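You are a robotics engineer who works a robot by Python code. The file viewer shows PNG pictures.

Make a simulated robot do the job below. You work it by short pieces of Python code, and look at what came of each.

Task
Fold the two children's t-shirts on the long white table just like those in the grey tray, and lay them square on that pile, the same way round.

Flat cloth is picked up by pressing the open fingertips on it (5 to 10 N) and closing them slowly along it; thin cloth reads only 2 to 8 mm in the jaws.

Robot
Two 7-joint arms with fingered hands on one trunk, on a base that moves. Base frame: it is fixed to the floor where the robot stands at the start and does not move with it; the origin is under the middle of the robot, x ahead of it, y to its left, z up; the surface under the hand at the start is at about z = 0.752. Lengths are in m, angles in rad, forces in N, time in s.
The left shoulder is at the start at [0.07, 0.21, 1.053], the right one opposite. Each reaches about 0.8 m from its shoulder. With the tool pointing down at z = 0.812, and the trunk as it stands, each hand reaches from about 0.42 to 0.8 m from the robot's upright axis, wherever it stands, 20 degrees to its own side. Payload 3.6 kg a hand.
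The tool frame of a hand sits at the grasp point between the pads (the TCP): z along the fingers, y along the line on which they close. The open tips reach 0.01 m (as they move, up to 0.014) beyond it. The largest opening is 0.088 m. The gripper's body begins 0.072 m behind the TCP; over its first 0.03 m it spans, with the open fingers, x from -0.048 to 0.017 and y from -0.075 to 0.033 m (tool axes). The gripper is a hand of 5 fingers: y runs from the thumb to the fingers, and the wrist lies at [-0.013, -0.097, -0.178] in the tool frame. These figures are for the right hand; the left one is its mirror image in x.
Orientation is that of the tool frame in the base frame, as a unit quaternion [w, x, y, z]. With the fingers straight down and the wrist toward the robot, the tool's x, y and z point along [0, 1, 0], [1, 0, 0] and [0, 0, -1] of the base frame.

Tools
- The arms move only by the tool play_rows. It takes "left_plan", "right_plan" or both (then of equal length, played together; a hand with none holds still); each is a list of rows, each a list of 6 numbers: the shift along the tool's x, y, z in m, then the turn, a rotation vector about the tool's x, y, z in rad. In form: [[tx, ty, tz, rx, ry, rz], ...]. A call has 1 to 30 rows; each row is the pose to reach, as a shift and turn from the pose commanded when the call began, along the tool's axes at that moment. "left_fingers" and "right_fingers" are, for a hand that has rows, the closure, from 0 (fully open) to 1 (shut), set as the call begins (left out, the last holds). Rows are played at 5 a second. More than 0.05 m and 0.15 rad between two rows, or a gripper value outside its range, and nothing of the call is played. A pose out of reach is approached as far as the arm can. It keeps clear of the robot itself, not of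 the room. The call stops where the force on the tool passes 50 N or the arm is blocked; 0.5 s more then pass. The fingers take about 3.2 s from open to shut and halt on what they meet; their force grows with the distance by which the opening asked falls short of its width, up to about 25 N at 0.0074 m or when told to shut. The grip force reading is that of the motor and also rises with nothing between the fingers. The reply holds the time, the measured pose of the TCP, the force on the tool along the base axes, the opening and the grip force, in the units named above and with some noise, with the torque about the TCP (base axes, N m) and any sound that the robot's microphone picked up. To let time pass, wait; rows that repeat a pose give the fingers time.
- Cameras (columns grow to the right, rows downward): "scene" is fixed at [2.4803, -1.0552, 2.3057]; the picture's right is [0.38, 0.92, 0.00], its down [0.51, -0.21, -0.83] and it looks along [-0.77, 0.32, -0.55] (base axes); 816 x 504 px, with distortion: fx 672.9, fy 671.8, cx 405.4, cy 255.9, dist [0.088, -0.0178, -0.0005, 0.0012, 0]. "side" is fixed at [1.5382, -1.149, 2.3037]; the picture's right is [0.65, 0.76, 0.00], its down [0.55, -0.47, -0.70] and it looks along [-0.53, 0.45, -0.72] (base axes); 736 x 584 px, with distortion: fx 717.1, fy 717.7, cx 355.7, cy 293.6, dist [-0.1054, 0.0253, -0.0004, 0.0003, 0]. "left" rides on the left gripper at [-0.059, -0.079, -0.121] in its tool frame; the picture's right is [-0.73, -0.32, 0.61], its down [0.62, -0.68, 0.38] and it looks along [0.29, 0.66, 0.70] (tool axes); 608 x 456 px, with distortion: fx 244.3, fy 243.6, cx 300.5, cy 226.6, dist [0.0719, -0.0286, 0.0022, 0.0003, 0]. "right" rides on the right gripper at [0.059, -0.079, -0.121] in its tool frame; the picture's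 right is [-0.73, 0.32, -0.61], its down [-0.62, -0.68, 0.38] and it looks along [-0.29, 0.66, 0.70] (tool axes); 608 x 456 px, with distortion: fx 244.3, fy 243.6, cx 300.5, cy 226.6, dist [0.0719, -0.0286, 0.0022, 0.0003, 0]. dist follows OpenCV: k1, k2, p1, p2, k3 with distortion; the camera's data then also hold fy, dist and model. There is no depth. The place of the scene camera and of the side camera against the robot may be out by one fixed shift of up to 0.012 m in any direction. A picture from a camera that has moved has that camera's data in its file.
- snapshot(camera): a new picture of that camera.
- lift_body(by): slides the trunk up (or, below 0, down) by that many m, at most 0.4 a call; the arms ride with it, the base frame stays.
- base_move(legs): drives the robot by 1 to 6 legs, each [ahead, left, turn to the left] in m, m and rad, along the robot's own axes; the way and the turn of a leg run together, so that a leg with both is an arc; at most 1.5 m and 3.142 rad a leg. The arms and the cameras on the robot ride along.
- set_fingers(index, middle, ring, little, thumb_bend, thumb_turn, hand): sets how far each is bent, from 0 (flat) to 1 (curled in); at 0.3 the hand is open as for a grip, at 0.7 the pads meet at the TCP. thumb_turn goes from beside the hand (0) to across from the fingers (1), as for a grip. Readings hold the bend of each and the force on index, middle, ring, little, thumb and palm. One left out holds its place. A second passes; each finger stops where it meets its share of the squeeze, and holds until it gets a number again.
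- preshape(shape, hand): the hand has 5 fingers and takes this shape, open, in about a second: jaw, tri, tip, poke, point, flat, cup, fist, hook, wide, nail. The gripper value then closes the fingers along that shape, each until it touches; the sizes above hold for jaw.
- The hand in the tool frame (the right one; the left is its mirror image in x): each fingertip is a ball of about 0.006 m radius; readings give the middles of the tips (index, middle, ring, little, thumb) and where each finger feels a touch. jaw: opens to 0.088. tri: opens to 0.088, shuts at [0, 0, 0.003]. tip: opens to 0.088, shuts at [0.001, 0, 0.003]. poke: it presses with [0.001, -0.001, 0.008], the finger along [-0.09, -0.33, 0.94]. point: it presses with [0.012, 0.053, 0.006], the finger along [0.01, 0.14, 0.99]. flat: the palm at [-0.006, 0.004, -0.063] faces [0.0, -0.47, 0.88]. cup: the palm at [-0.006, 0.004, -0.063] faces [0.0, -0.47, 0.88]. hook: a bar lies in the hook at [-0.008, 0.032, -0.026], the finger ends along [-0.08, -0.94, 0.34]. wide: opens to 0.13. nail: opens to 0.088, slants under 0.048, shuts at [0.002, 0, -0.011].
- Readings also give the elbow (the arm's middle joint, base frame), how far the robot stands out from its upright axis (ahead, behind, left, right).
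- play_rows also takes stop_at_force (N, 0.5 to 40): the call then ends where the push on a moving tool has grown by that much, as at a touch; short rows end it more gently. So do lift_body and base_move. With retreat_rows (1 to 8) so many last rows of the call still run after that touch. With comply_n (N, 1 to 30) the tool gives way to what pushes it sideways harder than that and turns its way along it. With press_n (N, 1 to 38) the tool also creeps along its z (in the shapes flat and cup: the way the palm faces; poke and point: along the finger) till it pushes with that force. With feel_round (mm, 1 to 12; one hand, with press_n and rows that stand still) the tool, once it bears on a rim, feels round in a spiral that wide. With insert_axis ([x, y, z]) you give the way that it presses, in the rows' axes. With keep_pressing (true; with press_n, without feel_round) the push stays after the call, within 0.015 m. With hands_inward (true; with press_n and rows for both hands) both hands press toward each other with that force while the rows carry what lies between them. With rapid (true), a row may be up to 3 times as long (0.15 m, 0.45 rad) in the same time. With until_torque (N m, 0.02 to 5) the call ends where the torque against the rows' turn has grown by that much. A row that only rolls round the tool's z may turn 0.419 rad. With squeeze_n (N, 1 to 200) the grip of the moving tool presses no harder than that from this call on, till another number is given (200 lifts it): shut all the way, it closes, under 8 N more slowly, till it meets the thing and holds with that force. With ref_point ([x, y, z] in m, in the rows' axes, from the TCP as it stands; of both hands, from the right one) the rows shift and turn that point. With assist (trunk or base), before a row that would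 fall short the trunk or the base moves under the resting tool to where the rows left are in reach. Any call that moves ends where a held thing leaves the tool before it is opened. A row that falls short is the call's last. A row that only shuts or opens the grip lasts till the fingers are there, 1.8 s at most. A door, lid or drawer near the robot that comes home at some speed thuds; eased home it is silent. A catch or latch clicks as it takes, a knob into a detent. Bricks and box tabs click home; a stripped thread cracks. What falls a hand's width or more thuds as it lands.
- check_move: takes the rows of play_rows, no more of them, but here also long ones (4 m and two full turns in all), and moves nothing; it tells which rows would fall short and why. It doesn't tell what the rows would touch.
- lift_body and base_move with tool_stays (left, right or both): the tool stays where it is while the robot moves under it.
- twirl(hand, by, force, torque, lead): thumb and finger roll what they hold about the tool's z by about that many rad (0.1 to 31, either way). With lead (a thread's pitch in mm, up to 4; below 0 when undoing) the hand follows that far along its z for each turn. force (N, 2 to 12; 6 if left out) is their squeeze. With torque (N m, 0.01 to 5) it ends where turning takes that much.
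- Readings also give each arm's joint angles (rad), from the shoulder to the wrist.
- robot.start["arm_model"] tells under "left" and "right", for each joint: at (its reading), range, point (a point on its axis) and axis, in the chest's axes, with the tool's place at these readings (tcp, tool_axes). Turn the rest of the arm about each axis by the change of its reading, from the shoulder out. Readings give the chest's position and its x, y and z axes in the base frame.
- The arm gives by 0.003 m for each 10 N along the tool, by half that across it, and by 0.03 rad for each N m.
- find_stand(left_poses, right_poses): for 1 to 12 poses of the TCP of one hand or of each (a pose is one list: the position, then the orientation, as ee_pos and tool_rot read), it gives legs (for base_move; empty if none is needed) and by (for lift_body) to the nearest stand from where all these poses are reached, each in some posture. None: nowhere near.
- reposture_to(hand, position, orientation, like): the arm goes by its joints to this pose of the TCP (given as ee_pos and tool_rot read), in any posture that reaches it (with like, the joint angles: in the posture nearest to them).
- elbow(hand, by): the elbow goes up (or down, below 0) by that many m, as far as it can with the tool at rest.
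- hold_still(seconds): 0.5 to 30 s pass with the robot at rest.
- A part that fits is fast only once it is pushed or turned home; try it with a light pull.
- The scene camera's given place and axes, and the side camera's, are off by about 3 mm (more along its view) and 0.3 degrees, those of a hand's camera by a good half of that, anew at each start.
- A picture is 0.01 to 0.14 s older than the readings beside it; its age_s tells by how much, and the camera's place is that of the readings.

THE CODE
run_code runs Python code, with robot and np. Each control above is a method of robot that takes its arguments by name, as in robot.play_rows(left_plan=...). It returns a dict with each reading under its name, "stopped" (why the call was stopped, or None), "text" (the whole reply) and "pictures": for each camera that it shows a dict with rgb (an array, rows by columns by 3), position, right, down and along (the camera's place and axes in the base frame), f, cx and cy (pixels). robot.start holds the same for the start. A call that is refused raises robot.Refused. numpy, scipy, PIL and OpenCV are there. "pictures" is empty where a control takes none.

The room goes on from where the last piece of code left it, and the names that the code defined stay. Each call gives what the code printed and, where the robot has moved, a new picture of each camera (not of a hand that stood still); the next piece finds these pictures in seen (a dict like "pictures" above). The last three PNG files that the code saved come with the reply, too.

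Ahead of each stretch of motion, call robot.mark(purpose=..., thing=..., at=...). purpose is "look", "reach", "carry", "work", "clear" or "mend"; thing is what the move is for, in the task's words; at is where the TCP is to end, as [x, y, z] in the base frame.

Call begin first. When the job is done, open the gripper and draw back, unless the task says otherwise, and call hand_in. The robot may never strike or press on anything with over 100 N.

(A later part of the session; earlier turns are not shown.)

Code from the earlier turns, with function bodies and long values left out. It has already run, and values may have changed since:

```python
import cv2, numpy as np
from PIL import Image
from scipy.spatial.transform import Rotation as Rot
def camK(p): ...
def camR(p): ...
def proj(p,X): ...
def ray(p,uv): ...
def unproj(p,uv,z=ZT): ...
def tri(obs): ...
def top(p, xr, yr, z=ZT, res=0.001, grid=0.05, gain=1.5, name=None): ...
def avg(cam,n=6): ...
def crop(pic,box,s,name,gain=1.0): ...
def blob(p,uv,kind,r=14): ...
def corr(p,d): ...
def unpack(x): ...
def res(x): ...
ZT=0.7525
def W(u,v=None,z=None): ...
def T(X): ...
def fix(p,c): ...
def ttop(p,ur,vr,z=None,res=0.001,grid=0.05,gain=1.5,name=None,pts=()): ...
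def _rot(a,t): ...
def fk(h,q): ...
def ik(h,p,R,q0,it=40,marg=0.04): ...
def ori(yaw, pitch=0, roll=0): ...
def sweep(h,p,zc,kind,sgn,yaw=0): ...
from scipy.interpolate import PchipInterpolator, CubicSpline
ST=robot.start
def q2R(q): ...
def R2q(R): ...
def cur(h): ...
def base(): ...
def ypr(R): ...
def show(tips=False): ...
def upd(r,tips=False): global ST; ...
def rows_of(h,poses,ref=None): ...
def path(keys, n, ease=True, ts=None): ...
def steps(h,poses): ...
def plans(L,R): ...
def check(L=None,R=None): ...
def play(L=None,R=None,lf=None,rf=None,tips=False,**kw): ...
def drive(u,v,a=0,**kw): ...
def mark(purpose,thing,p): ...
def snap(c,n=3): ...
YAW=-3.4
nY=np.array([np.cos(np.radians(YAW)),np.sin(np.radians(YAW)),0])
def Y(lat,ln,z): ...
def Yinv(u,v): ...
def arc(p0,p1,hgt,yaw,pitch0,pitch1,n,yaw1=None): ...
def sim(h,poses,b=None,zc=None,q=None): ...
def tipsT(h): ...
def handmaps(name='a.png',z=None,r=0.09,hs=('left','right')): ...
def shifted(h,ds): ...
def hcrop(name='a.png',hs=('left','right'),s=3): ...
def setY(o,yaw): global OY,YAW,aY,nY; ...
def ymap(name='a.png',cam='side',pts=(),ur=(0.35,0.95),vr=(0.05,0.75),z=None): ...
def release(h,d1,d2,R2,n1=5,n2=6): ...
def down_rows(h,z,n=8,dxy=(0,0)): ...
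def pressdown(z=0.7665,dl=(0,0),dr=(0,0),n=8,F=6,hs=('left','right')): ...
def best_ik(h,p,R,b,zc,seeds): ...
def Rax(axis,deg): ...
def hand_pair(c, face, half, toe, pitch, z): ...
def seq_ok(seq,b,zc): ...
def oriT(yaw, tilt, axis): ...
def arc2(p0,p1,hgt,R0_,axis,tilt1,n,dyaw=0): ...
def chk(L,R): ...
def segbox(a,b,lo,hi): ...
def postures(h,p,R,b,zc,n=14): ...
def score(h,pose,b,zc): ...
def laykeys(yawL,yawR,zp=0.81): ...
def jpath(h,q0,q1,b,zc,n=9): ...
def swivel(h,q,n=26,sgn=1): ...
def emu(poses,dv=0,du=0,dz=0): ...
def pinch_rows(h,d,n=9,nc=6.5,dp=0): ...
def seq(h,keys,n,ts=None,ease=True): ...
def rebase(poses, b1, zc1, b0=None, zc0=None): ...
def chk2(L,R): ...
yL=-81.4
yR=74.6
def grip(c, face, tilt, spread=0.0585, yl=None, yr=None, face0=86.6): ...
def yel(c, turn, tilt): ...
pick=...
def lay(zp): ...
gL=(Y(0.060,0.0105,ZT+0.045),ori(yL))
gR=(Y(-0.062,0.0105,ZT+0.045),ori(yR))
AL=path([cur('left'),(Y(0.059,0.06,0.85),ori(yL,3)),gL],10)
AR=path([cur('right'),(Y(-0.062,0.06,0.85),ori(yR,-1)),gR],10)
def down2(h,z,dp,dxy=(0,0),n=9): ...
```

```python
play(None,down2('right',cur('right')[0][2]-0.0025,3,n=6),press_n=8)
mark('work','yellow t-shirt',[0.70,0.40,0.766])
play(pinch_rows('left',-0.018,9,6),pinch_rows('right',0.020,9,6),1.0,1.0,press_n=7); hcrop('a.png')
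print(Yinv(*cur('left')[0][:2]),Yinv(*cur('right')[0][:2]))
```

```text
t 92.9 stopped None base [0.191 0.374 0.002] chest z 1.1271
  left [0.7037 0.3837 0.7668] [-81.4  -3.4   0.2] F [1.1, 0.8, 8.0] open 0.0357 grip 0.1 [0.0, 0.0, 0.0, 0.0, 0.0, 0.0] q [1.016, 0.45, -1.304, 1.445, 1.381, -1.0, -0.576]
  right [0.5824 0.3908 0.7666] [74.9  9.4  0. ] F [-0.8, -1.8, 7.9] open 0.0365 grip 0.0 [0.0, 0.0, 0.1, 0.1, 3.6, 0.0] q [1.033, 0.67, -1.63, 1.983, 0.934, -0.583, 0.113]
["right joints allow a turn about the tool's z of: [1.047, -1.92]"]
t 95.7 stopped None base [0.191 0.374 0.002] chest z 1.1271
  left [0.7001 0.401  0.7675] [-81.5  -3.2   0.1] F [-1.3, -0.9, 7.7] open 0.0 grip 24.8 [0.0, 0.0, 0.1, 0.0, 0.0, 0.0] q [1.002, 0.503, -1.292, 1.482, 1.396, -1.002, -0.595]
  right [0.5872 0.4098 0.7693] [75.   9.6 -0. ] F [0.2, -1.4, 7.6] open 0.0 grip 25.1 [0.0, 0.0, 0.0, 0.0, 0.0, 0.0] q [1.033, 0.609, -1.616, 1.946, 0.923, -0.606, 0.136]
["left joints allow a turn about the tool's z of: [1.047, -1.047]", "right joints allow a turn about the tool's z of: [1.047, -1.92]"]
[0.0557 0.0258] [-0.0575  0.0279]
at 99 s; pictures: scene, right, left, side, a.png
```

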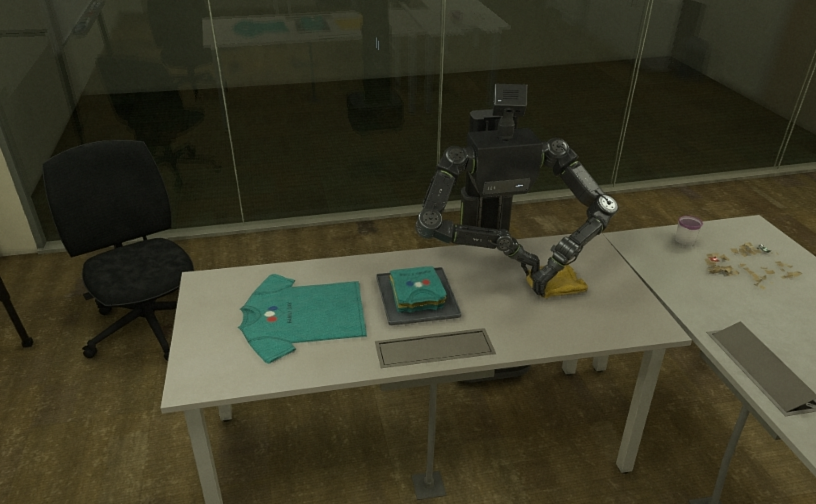

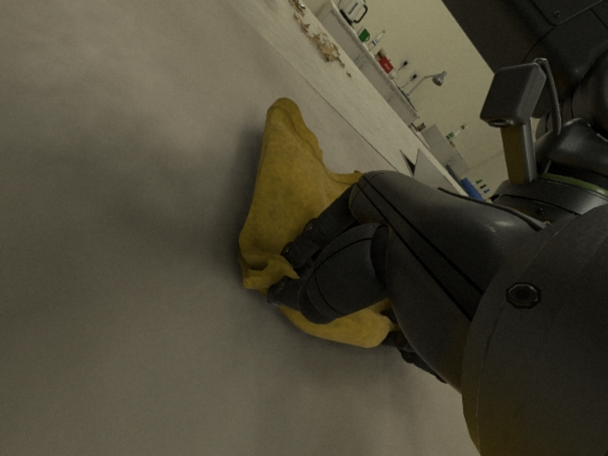

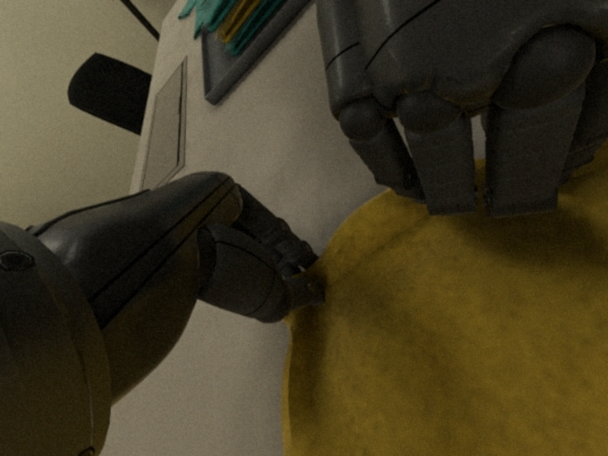

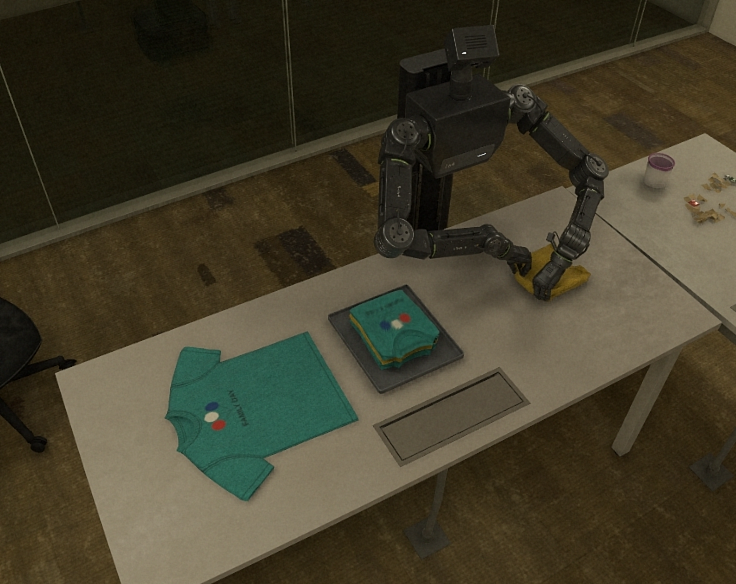

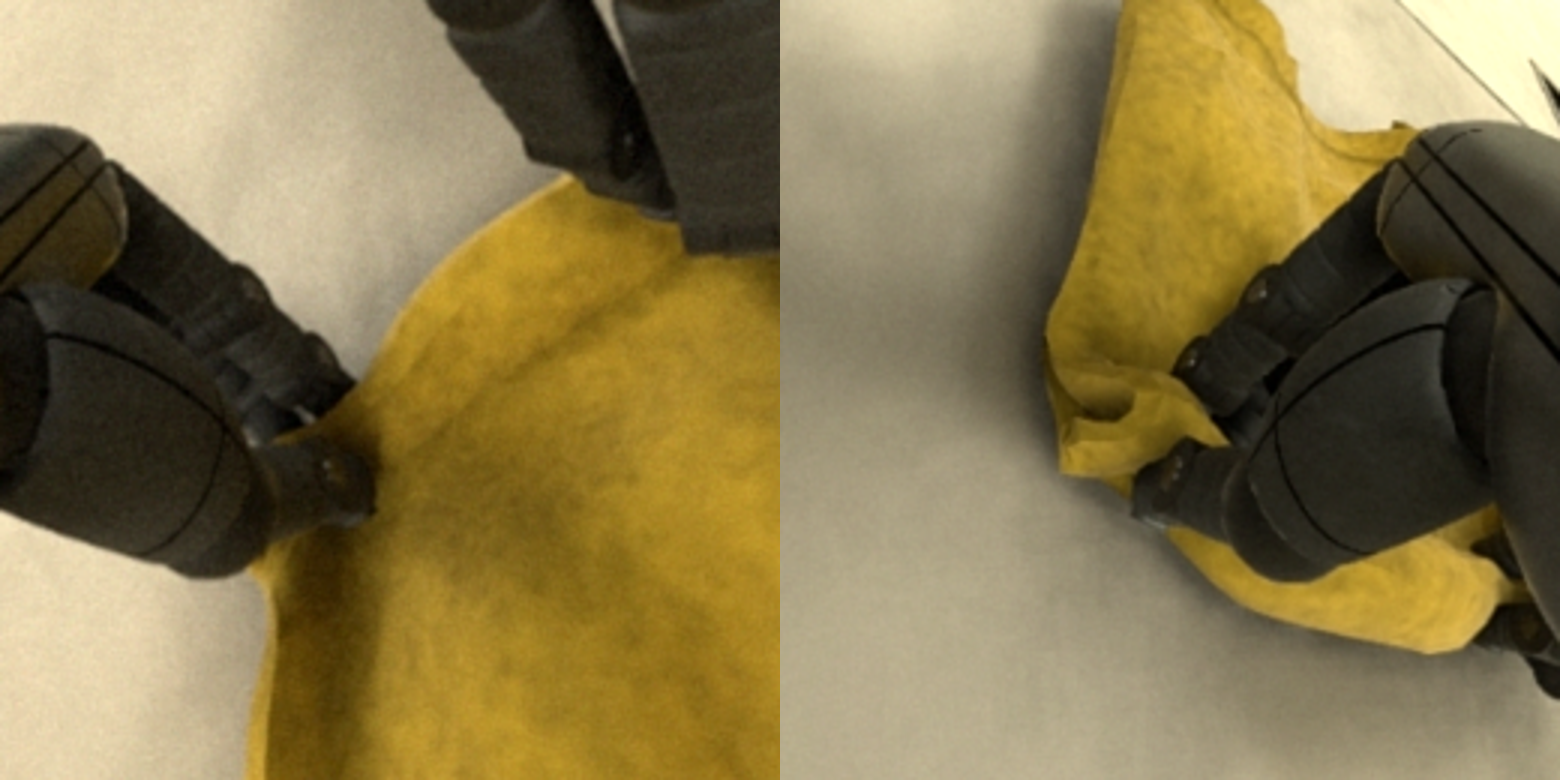

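```python
K=[yel(Y(0,0.04,0.83),0,0),yel(Y(0,0.10,0.93),0,5)]
UL=path([cur('left')]+[k[0] for k in K],10); UR=path([cur('right')]+[k[1] for k in K],10)
mark('carry','yellow t-shirt',[0.545,0.0,0.845])
if chk(UL,UR):
    play(UL,UR); crop(robot.snapshot(camera='side')['pictures']['side'],(470,180,640,325),7,'b.png',1.8)
```

```text
every row is in reach
t 103.9 stopped None base [0.191 0.374 0.002] chest z 1.1273
  left [0.7081 0.4762 0.9267] [-81.3   5.2  -1.1] F [-1.4, -0.1, -0.3] open 0.0 grip 25.2 [0.0, 0.1, 0.1, 0.1, 0.0, 0.0] q [1.141, 0.764, -1.065, 1.677, 1.721, -1.197, -0.644]
  right [0.5919 0.4817 0.9263] [74.5 -5.  -1. ] F [0.8, -0.1, -0.3] open 0.0 grip 24.8 [0.1, 0.0, 0.1, 0.1, 0.1, 0.1] q [1.424, 0.265, -1.47, 1.899, 1.258, -1.147, 0.34]
["left joints allow a turn about the tool's z of: [0.873, -1.047]", "right joints allow a turn about the tool's z of: [1.745, -1.396]"]
at 105 s; pictures: scene, right, left, side, b.png
```

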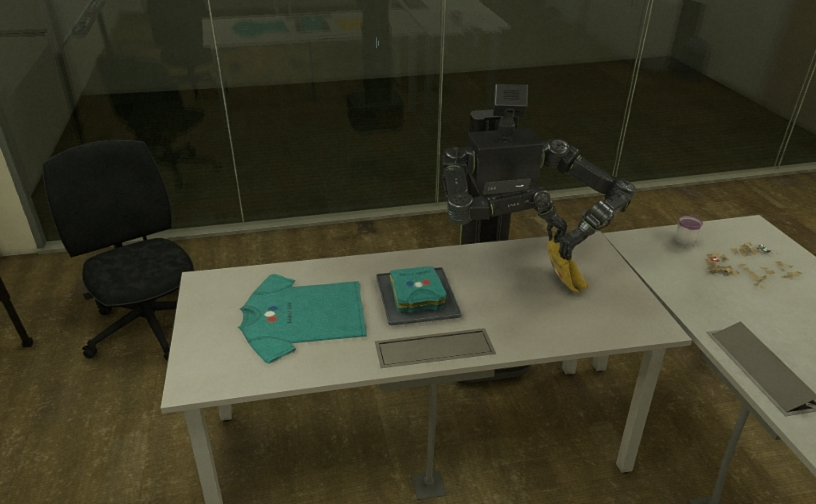

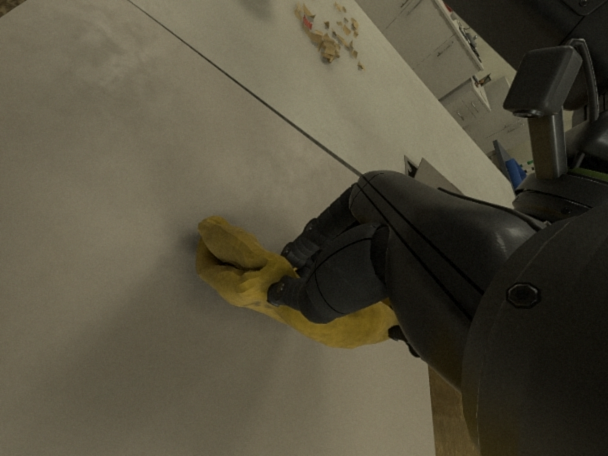

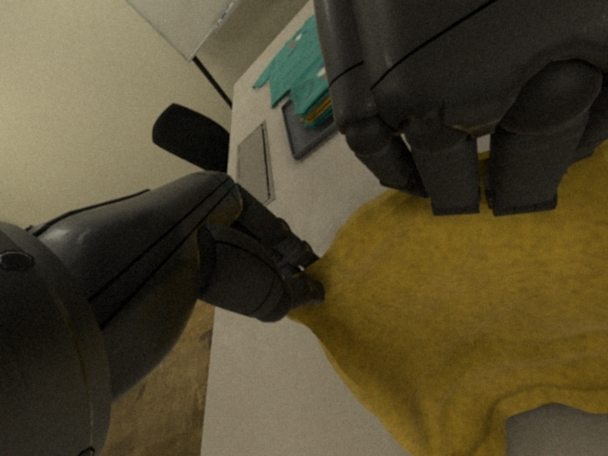

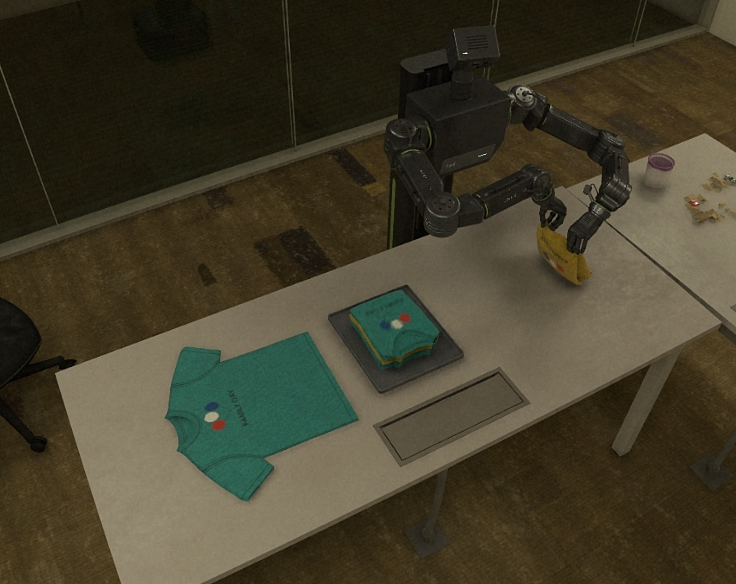

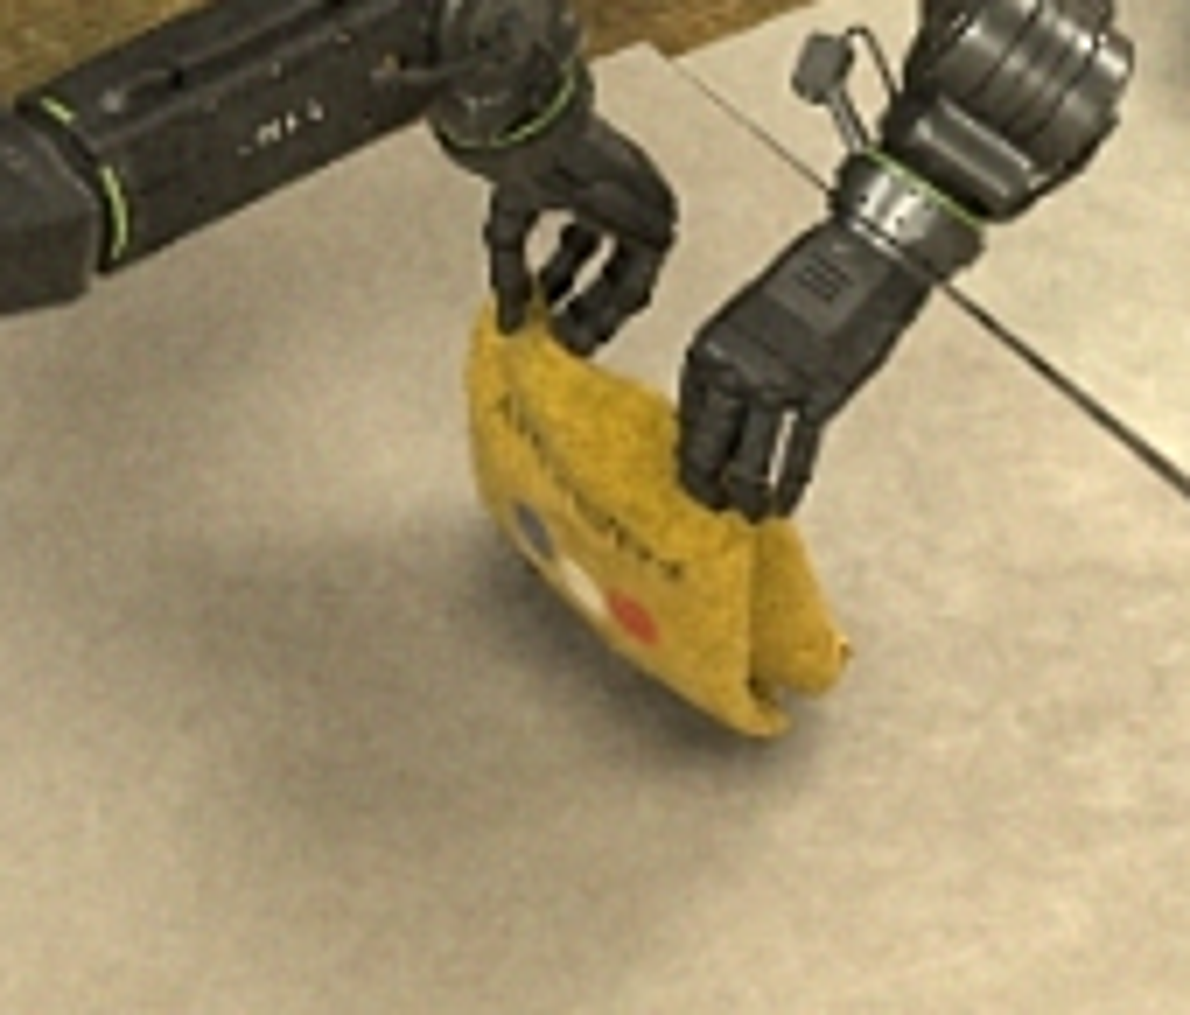

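```python
upd(robot.lift_body(by=0.13))
S=snap('side',1); C=snap('scene',1)
crop(S,(490,130,650,310),5.5,'a.png',1.8); crop(C,(520,180,640,310),7.5,'b.png',1.8)
```

```text
t 107.0 stopped None base [0.191 0.374 0.002] chest z 1.2569
  left [0.7076 0.4766 1.0556] [-81.3   5.2  -1.1] F [-0.6, -0.2, -0.4] open 0.0 grip 25.4 [0.0, 0.0, 0.0, 0.1, 0.1, 0.0] q [1.143, 0.766, -1.068, 1.679, 1.723, -1.194, -0.644]
  right [0.5917 0.4818 1.0558] [74.5 -5.  -1. ] F [0.2, -0.4, -0.2] open 0.0 grip 24.9 [0.0, 0.0, 0.0, 0.1, 0.0, 0.1] q [1.428, 0.265, -1.473, 1.899, 1.258, -1.145, 0.344]
at 108 s; pictures: scene, right, left, side, a.png, b.png
```

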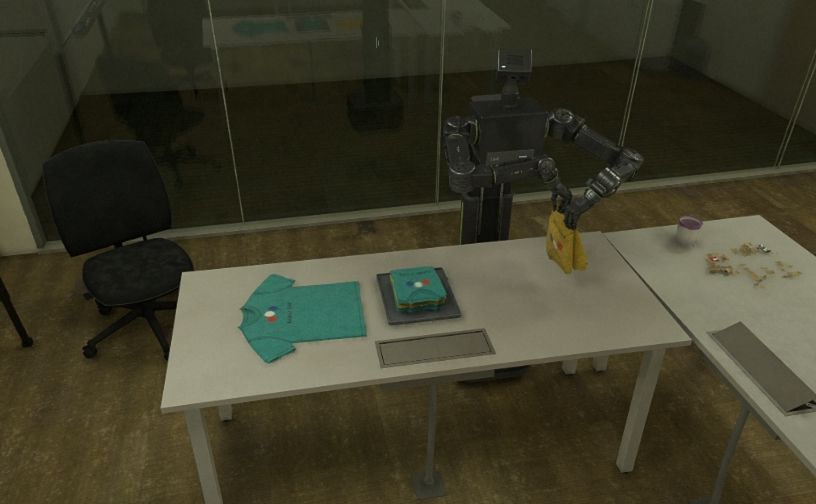

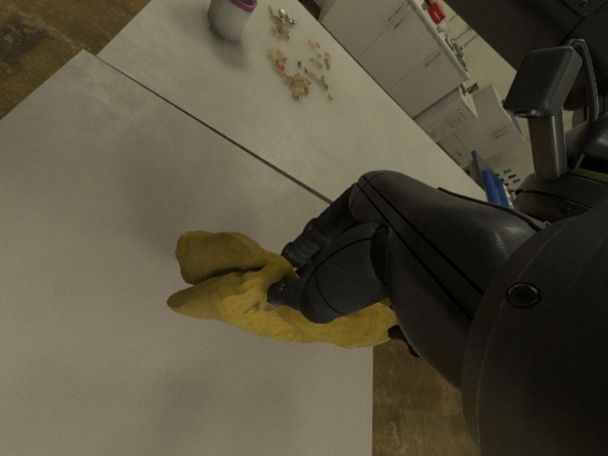

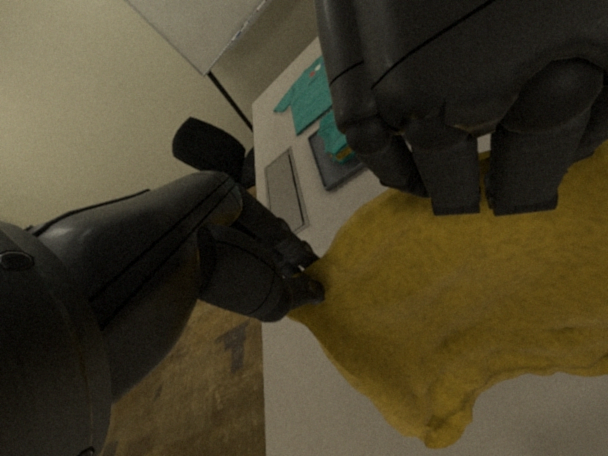

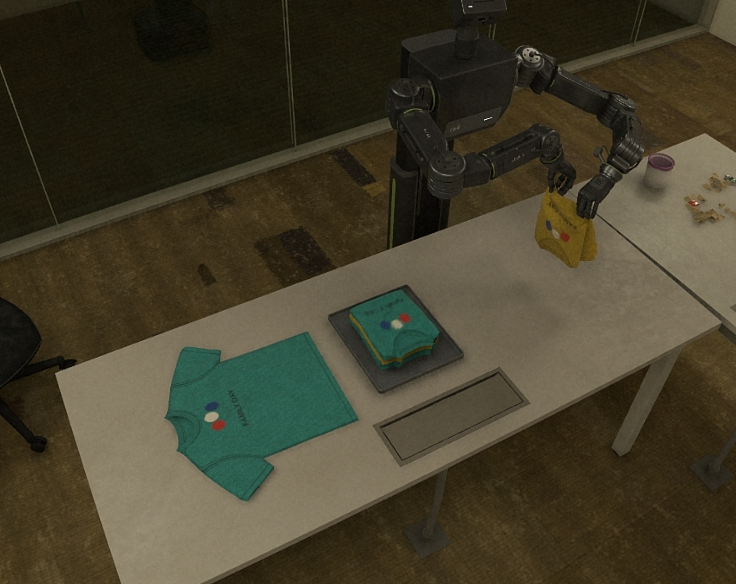

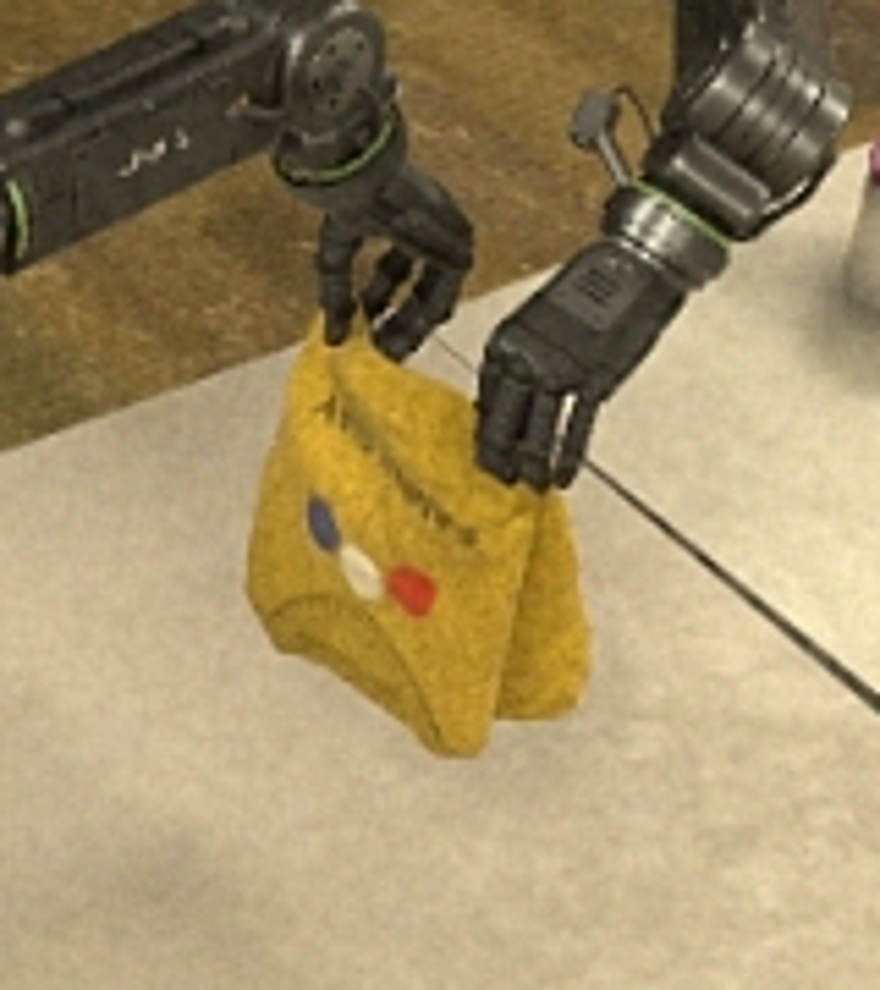

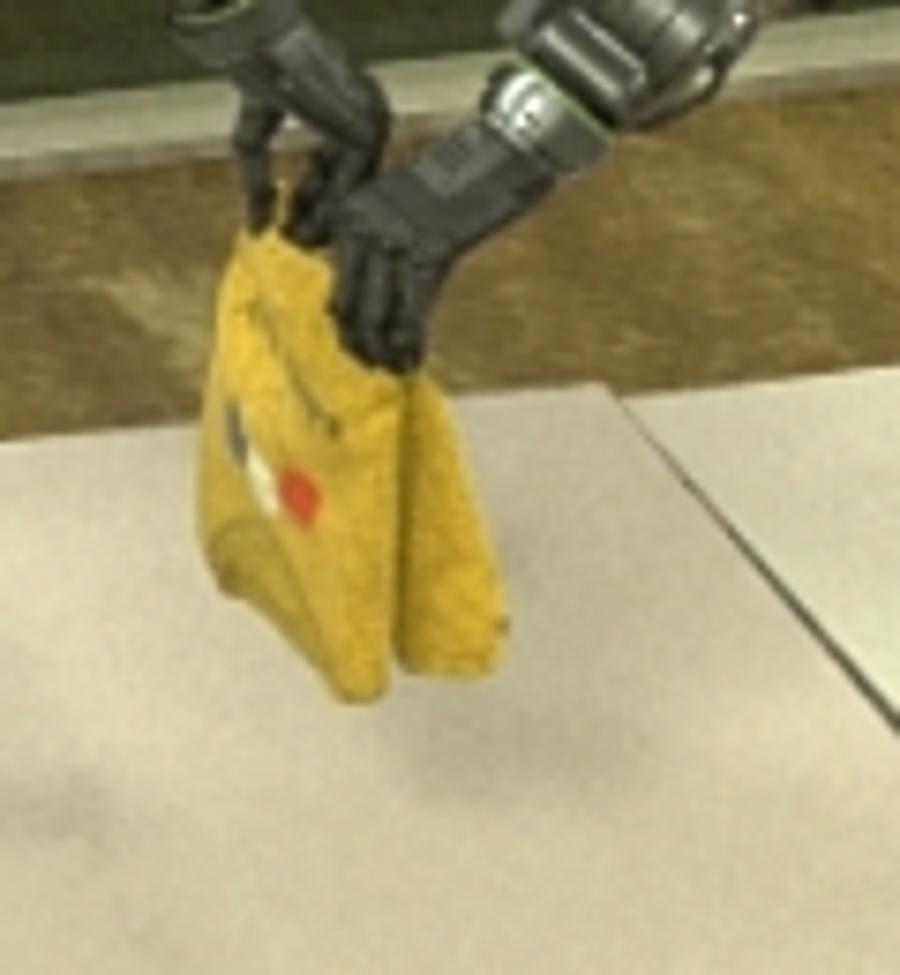

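```python
for a,b_ in[((490+575/5.5,130+712/5.5),(520+495/7.5,180+672/7.5)),((490+465/5.5,130+755/5.5),(520+360/7.5,180+700/7.5)),((490+275/5.5,130+650/5.5),(520+222/7.5,180+592/7.5)),((490+410/5.5,130+590/5.5),(520+297/7.5,180+497/7.5)),((490+322/5.5,130+523/5.5),(520+235/7.5,180+430/7.5))]:
    X,e=tri([(S,a),(C,b_)]); print(np.round(T(X),3),e)
def lay(zp): return [yel((0.66,0.0,zp+0.24),70,8),yel((0.785,-0.058,zp+0.21),93.4,15),yel((0.785,-0.058,zp+0.17),93.4,20),yel((0.73,-0.058,zp+0.16),93.4,24),yel((0.63,-0.058,zp+0.10),93.4,30),yel((0.545,-0.058,zp+0.035),93.4,35),yel((0.51,-0.058,zp+0.045),93.4,35),yel((0.48,-0.058,zp+0.10),93.4,20)]
for b1 in[(0.2,-0.25,0.7),(0.23,-0.25,0.7),(0.23,-0.30,0.8),(0.22,-0.2,0.6)]:
    K=lay(0.81); print(b1); chk2(rebase([k[0] for k in K],b1,1.257),rebase([k[1] for k in K],b1,1.257))
```

```text
[0.739 0.559 0.873] [array([ 0.2, -0.3]), array([-0.1,  0.2])]
[0.724 0.498 0.855] [array([-0. ,  0.1]), array([ 0.1, -0.1])]
[0.593 0.479 0.835] [array([ 0.1, -0.2]), array([-0.1,  0.1])]
[0.684 0.468 0.953] [array([-0. ,  0.1]), array([ 0.1, -0.1])]
[0.621 0.46  0.955] [array([-0. ,  0.1]), array([ 0.1, -0.1])]
(0.2, -0.25, 0.7)
every row is in reach
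(0.23, -0.25, 0.7)
every row is in reach
(0.23, -0.3, 0.8)
every row is in reach
(0.22, -0.2, 0.6)
every row is in reach
at 108 s; pictures: scene, side
```

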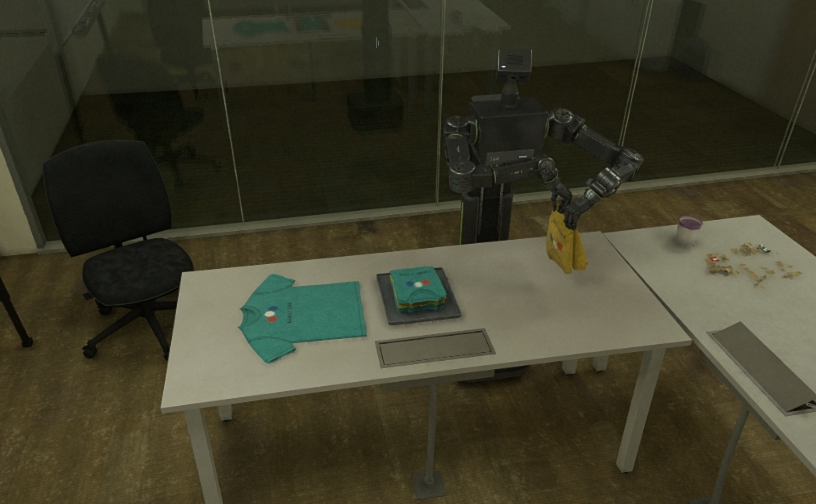

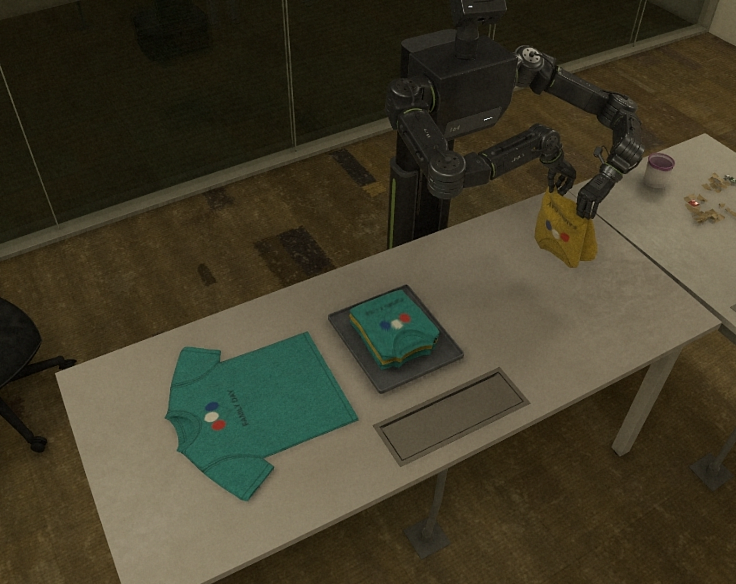

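```python
S1=snap('side',2); C1=snap('scene',2)
ims=[]
for p,box in((S1,(370,20,500,270)),(C1,(440,70,540,255))):
    im=np.clip(p['rgb']*3.0,0,255).astype(np.uint8); s=4 if p is S1 else 5.4
    im=np.array(Image.fromarray(im).crop(box).resize((int((box[2]-box[0])*s),1000),Image.BICUBIC))
    for x,y in((-0.05,-0.1),(-0.05,0.1),(-0.2,-0.1),(0.0,-0.1)):
        a=proj(p,W([[0.191+x,0.374+y,z] for z in(0.6,0.95)])); a=(a-box[:2])*[s,1000/(box[3]-box[1])]
        cv2.line(im,tuple(map(int,a[0])),tuple(map(int,a[1])),(255,0,0) if x==-0.05 else (0,0,255),1)
    ims.append(im)
Image.fromarray(np.hstack(ims)).save('a.png')
def lay(zp): return [yel((0.66,0.0,zp+0.245),70,8),yel((0.80,-0.058,zp+0.225),93.4,20),yel((0.805,-0.058,zp+0.17),93.4,28),yel((0.73,-0.058,zp+0.16),93.4,30),yel((0.63,-0.058,zp+0.10),93.4,33),yel((0.545,-0.058,zp+0.035),93.4,35),yel((0.51,-0.058,zp+0.045),93.4,35),yel((0.48,-0.058,zp+0.10),93.4,20)]
for b1 in[(0.2,-0.25,0.7),(0.2,-0.2,0.6)]:
    K=lay(0.81); print(b1); chk2(rebase([k[0] for k in K],b1,1.257),rebase([k[1] for k in K],b1,1.257))
```

```text
(0.2, -0.25, 0.7)
every row is in reach
(0.2, -0.2, 0.6)
every row is in reach
at 108 s; pictures: scene, side, a.png
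```

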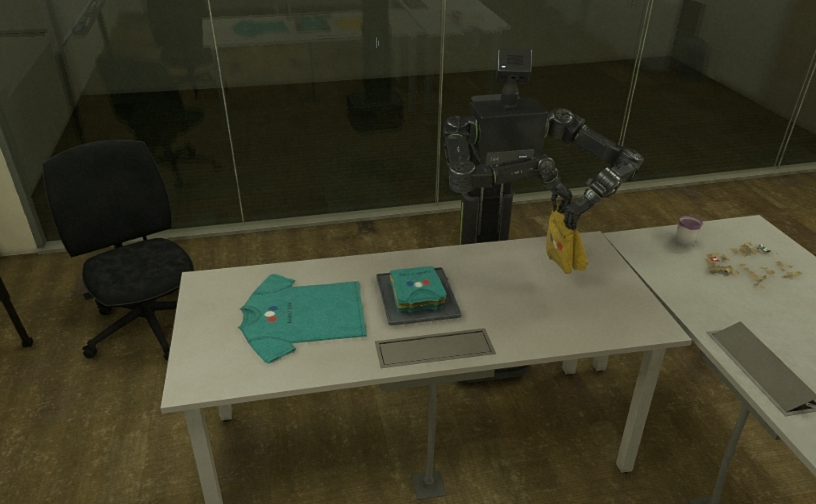

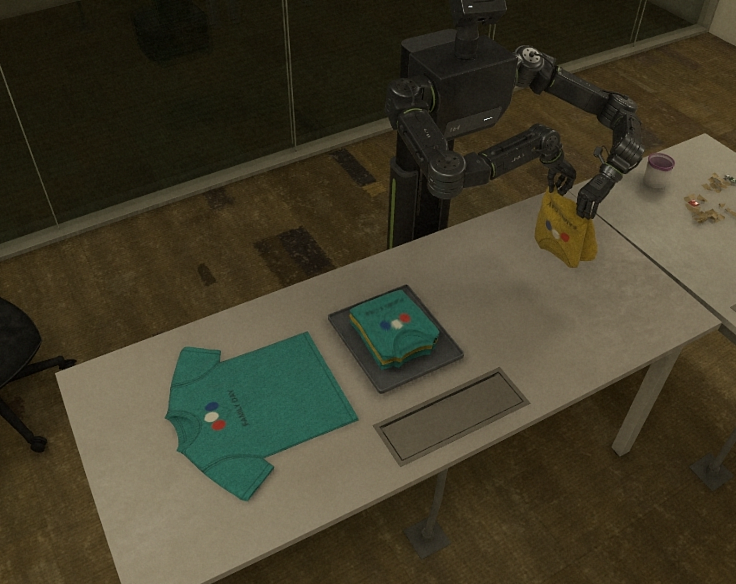

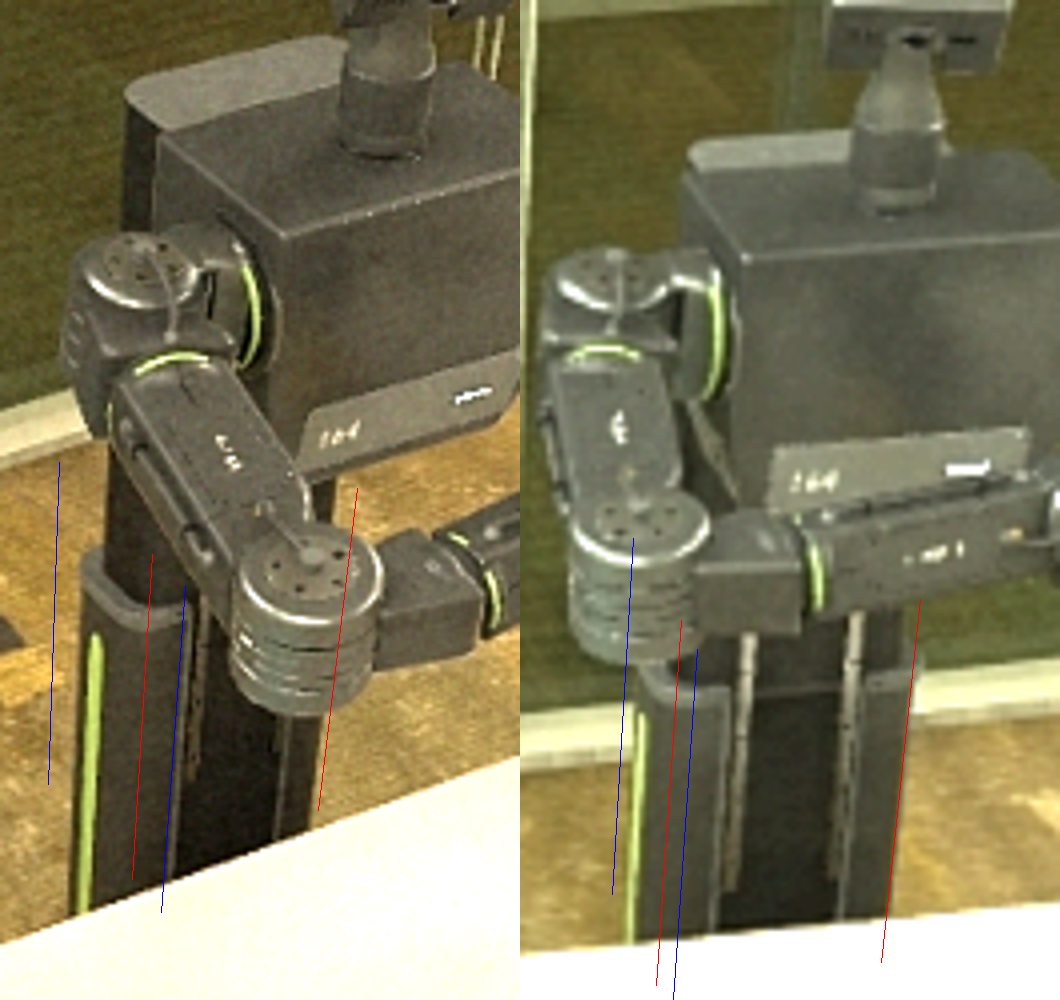

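```python
mark('carry','yellow t-shirt',[0.545,0.0,0.845])
drive(0.2,-0.2,0.6)
def mid():
    (a,Ra),(b_,Rb)=cur('left'),cur('right'); d=a-b_; return (a+b_)/2,np.degrees(np.arctan2(d[1],d[0]))-YAW
def ypath(keys,n,f=None,ts=None,ease=True):
    # keys: (u,v,z,turn,tilt); the pair moves as one body
    f=f or yel; K=np.array(keys,float)
    if ts is None:
        d=np.linalg.norm(np.diff(K[:,:3],axis=0),axis=1)+0.15*np.radians(np.abs(np.diff(K[:,3:],axis=0)).sum(1))+1e-4; ts=np.r_[0,np.cumsum(d)]/d.sum()
    s=np.arange(1,n+1)/n
    if ease: s=np.clip(s-0.7*np.sin(2*np.pi*s)/(2*np.pi),0,1)
    X=PchipInterpolator(ts,K)(s); P=[f(x[:3],x[3],x[4]) for x in X]; return [p[0] for p in P],[p[1] for p in P]
c,tn=mid(); print(c,tn)
L,R=ypath([(*c,tn,5),(0.69,0.02,1.055,70,12),(0.80,-0.058,1.04,93.4,24)],17)
print(steps('left',L),steps('right',R))
if chk(L,R):
    play(L,R); S=snap('side',1); C=snap('scene',1)
    crop(S,(340,200,500,400),5,'a.png',1.8); crop(C,(360,190,490,340),6.5,'b.png',1.8)
```

```text
t 111.6 stopped None base [ 0.204 -0.201  0.611] chest z 1.2568
  left [0.5679 0.177  1.0564] [-46.4   5.1  -1.1] F [-0.3, -0.4, -0.3] open 0.0 grip 25.1 [0.0, 0.1, 0.0, 0.0, 0.0, 0.0] q [1.143, 0.768, -1.068, 1.681, 1.723, -1.194, -0.642]
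  right [0.4698 0.115  1.0566] [109.4  -4.9  -1. ] F [0.6, 0.3, -0.1] open 0.0 grip 25.7 [0.0, 0.0, 0.1, 0.0, 0.0, 0.0] q [1.429, 0.265, -1.471, 1.901, 1.26, -1.147, 0.346]
[0.51887146 0.14600894 1.0565    ] 35.668761244300576
(np.float64(0.028889520804343462), 0.10477406640086069) (np.float64(0.04054671693920117), 0.10477406640086072)
every row is in reach
t 116.3 stopped None base [ 0.204 -0.201  0.611] chest z 1.2565
  left [ 0.8011 -0.0011  1.0403] [13.  23.4 -5.4] F [-0.2, -1.5, -1.0] open 0.0 grip 25.0 [0.0, 0.1, 0.0, 0.0, 0.0, 0.0] q [1.091, -0.019, -1.234, 1.347, 0.227, -1.018, 1.023]
  right [ 0.8009 -0.1178  1.0399] [166.9 -23.4  -5. ] F [-0.6, 1.6, -0.4] open 0.0 grip 25.2 [0.0, 0.0, 0.0, 0.0, 0.1, 0.0] q [1.864, 0.815, -2.063, 1.475, 2.056, -1.293, -1.838]
["left joints allow a turn about the tool's z of: [0.698, -0.524]", "right joints allow a turn about the tool's z of: [1.222, -0.873]"]
at 118 s; pictures: scene, right, left, side, a.png, b.png
```

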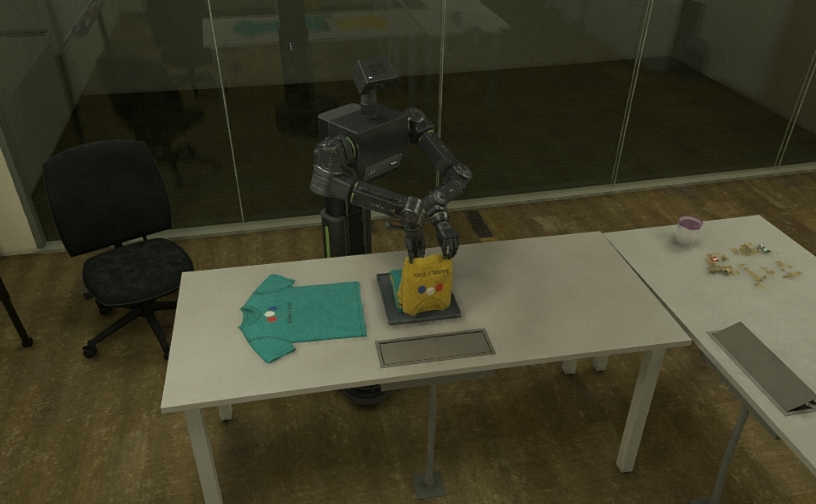

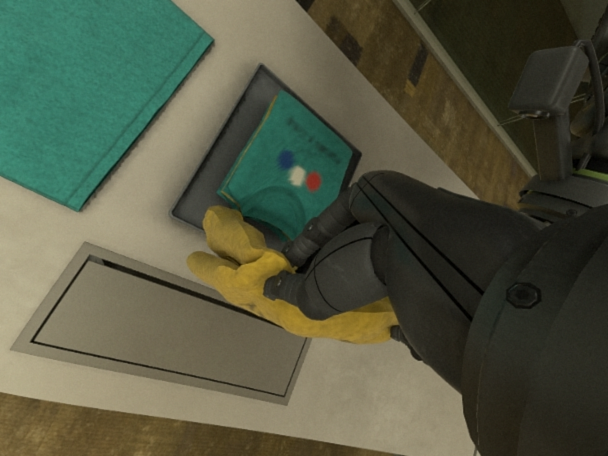

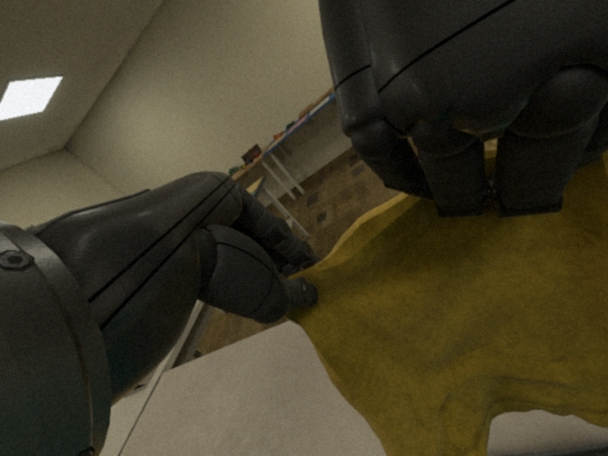

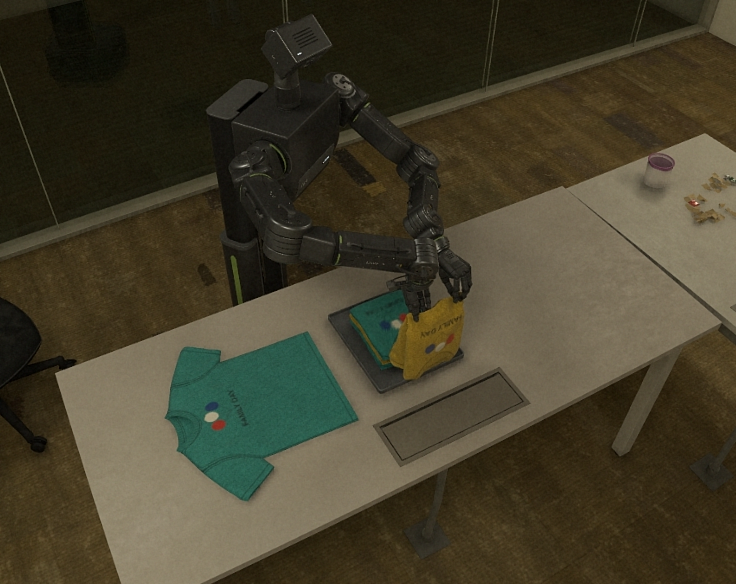

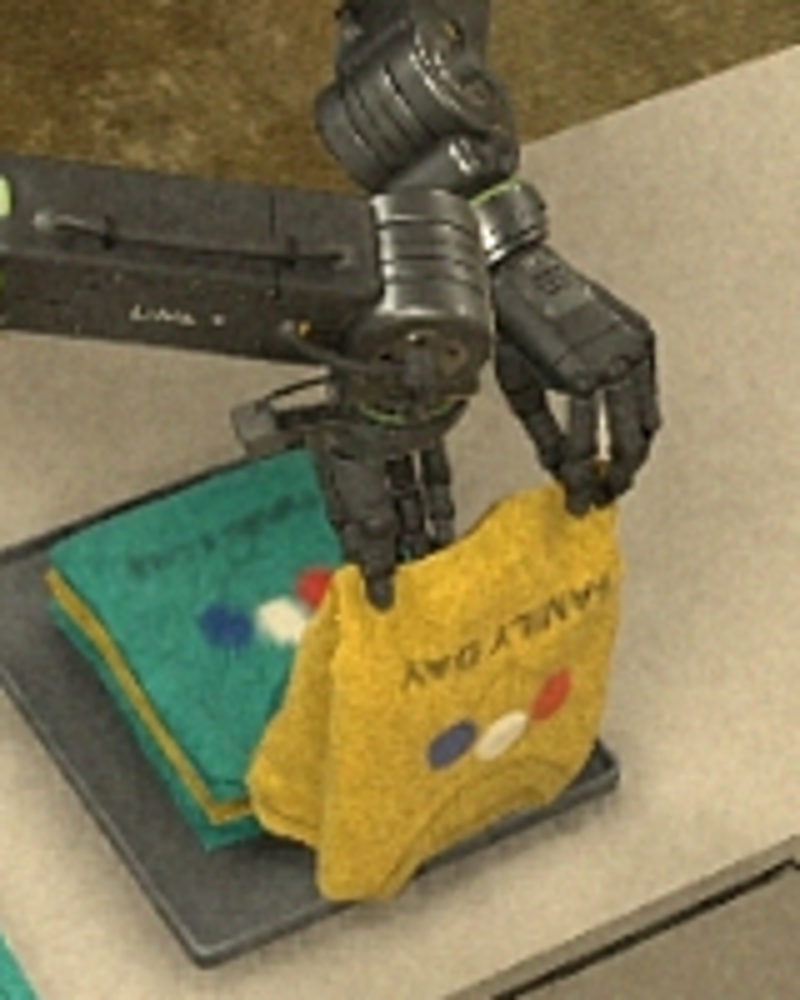

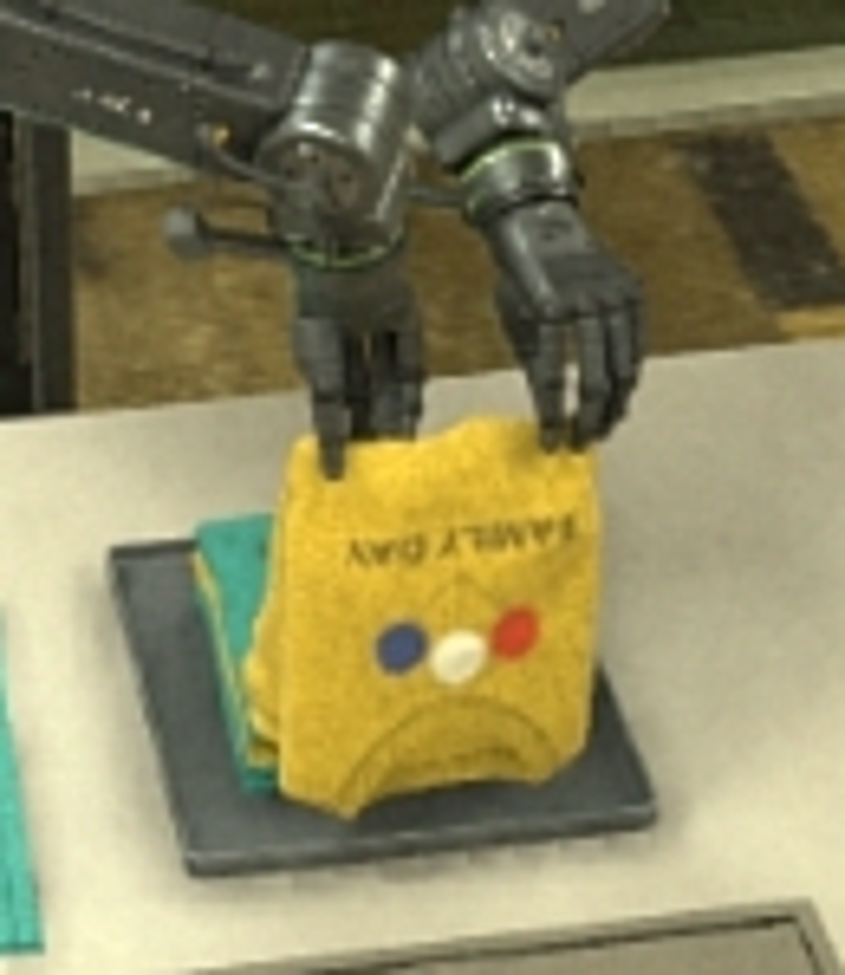

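```python
def sp(x,y): return (340+x/5,200+y/5)
def cp(x,y): return (360+x/6.5,190+y/6.5)
for nm,a,b_ in[('hem R',sp(250,780),cp(246,670)),('hemR2',sp(268,828),cp(255,725)),('sh R',sp(325,892),cp(285,795)),('col R',sp(392,897),cp(350,817)),('col L',sp(545,805),cp(545,782)),('white',sp(502,735),cp(457,657))]:
    X,e=tri([(S,a),(C,b_)]); print(nm,np.round(T(X),3),e)
r_=robot.snapshot(camera='right')['pictures']['right']
for nm,a,b_ in[('hem R',sp(250,780),(210,212)),('sh R',sp(325,892),(190,260))]:
    X,e=tri([(S,a),(r_,b_)]); print(nm,np.round(T(X),3),e)
ttop(r_,(0.45,0.8),(-0.2,0.08),z=0.8105,res=0.0005,name='a.png');
```

```text
hem R [ 0.772 -0.16   0.883] [array([ 0.4, -0.5]), array([-0.3,  0.3])]
hemR2 [ 0.786 -0.157  0.857] [array([ 0.2, -0.2]), array([-0.2,  0.1])]
sh R [ 0.824 -0.146  0.838] [array([-0.2,  0.3]), array([ 0.2, -0.2])]
col R [ 0.837 -0.113  0.828] [array([-0.2,  0.3]), array([ 0.2, -0.2])]
col L [ 0.816 -0.001  0.818] [array([ 0.4, -0.6]), array([-0.4,  0.4])]
white [ 0.84  -0.057  0.93 ] [array([-0.1,  0.1]), array([ 0.1, -0.1])]
hem R [ 0.767 -0.16   0.876] [array([-0.7, -0. ]), array([0.8, 1.4])]
sh R [ 0.825 -0.149  0.842] [array([-0.8,  0.1]), array([1.1, 1.2])]
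at 118 s; pictures: a.png
```

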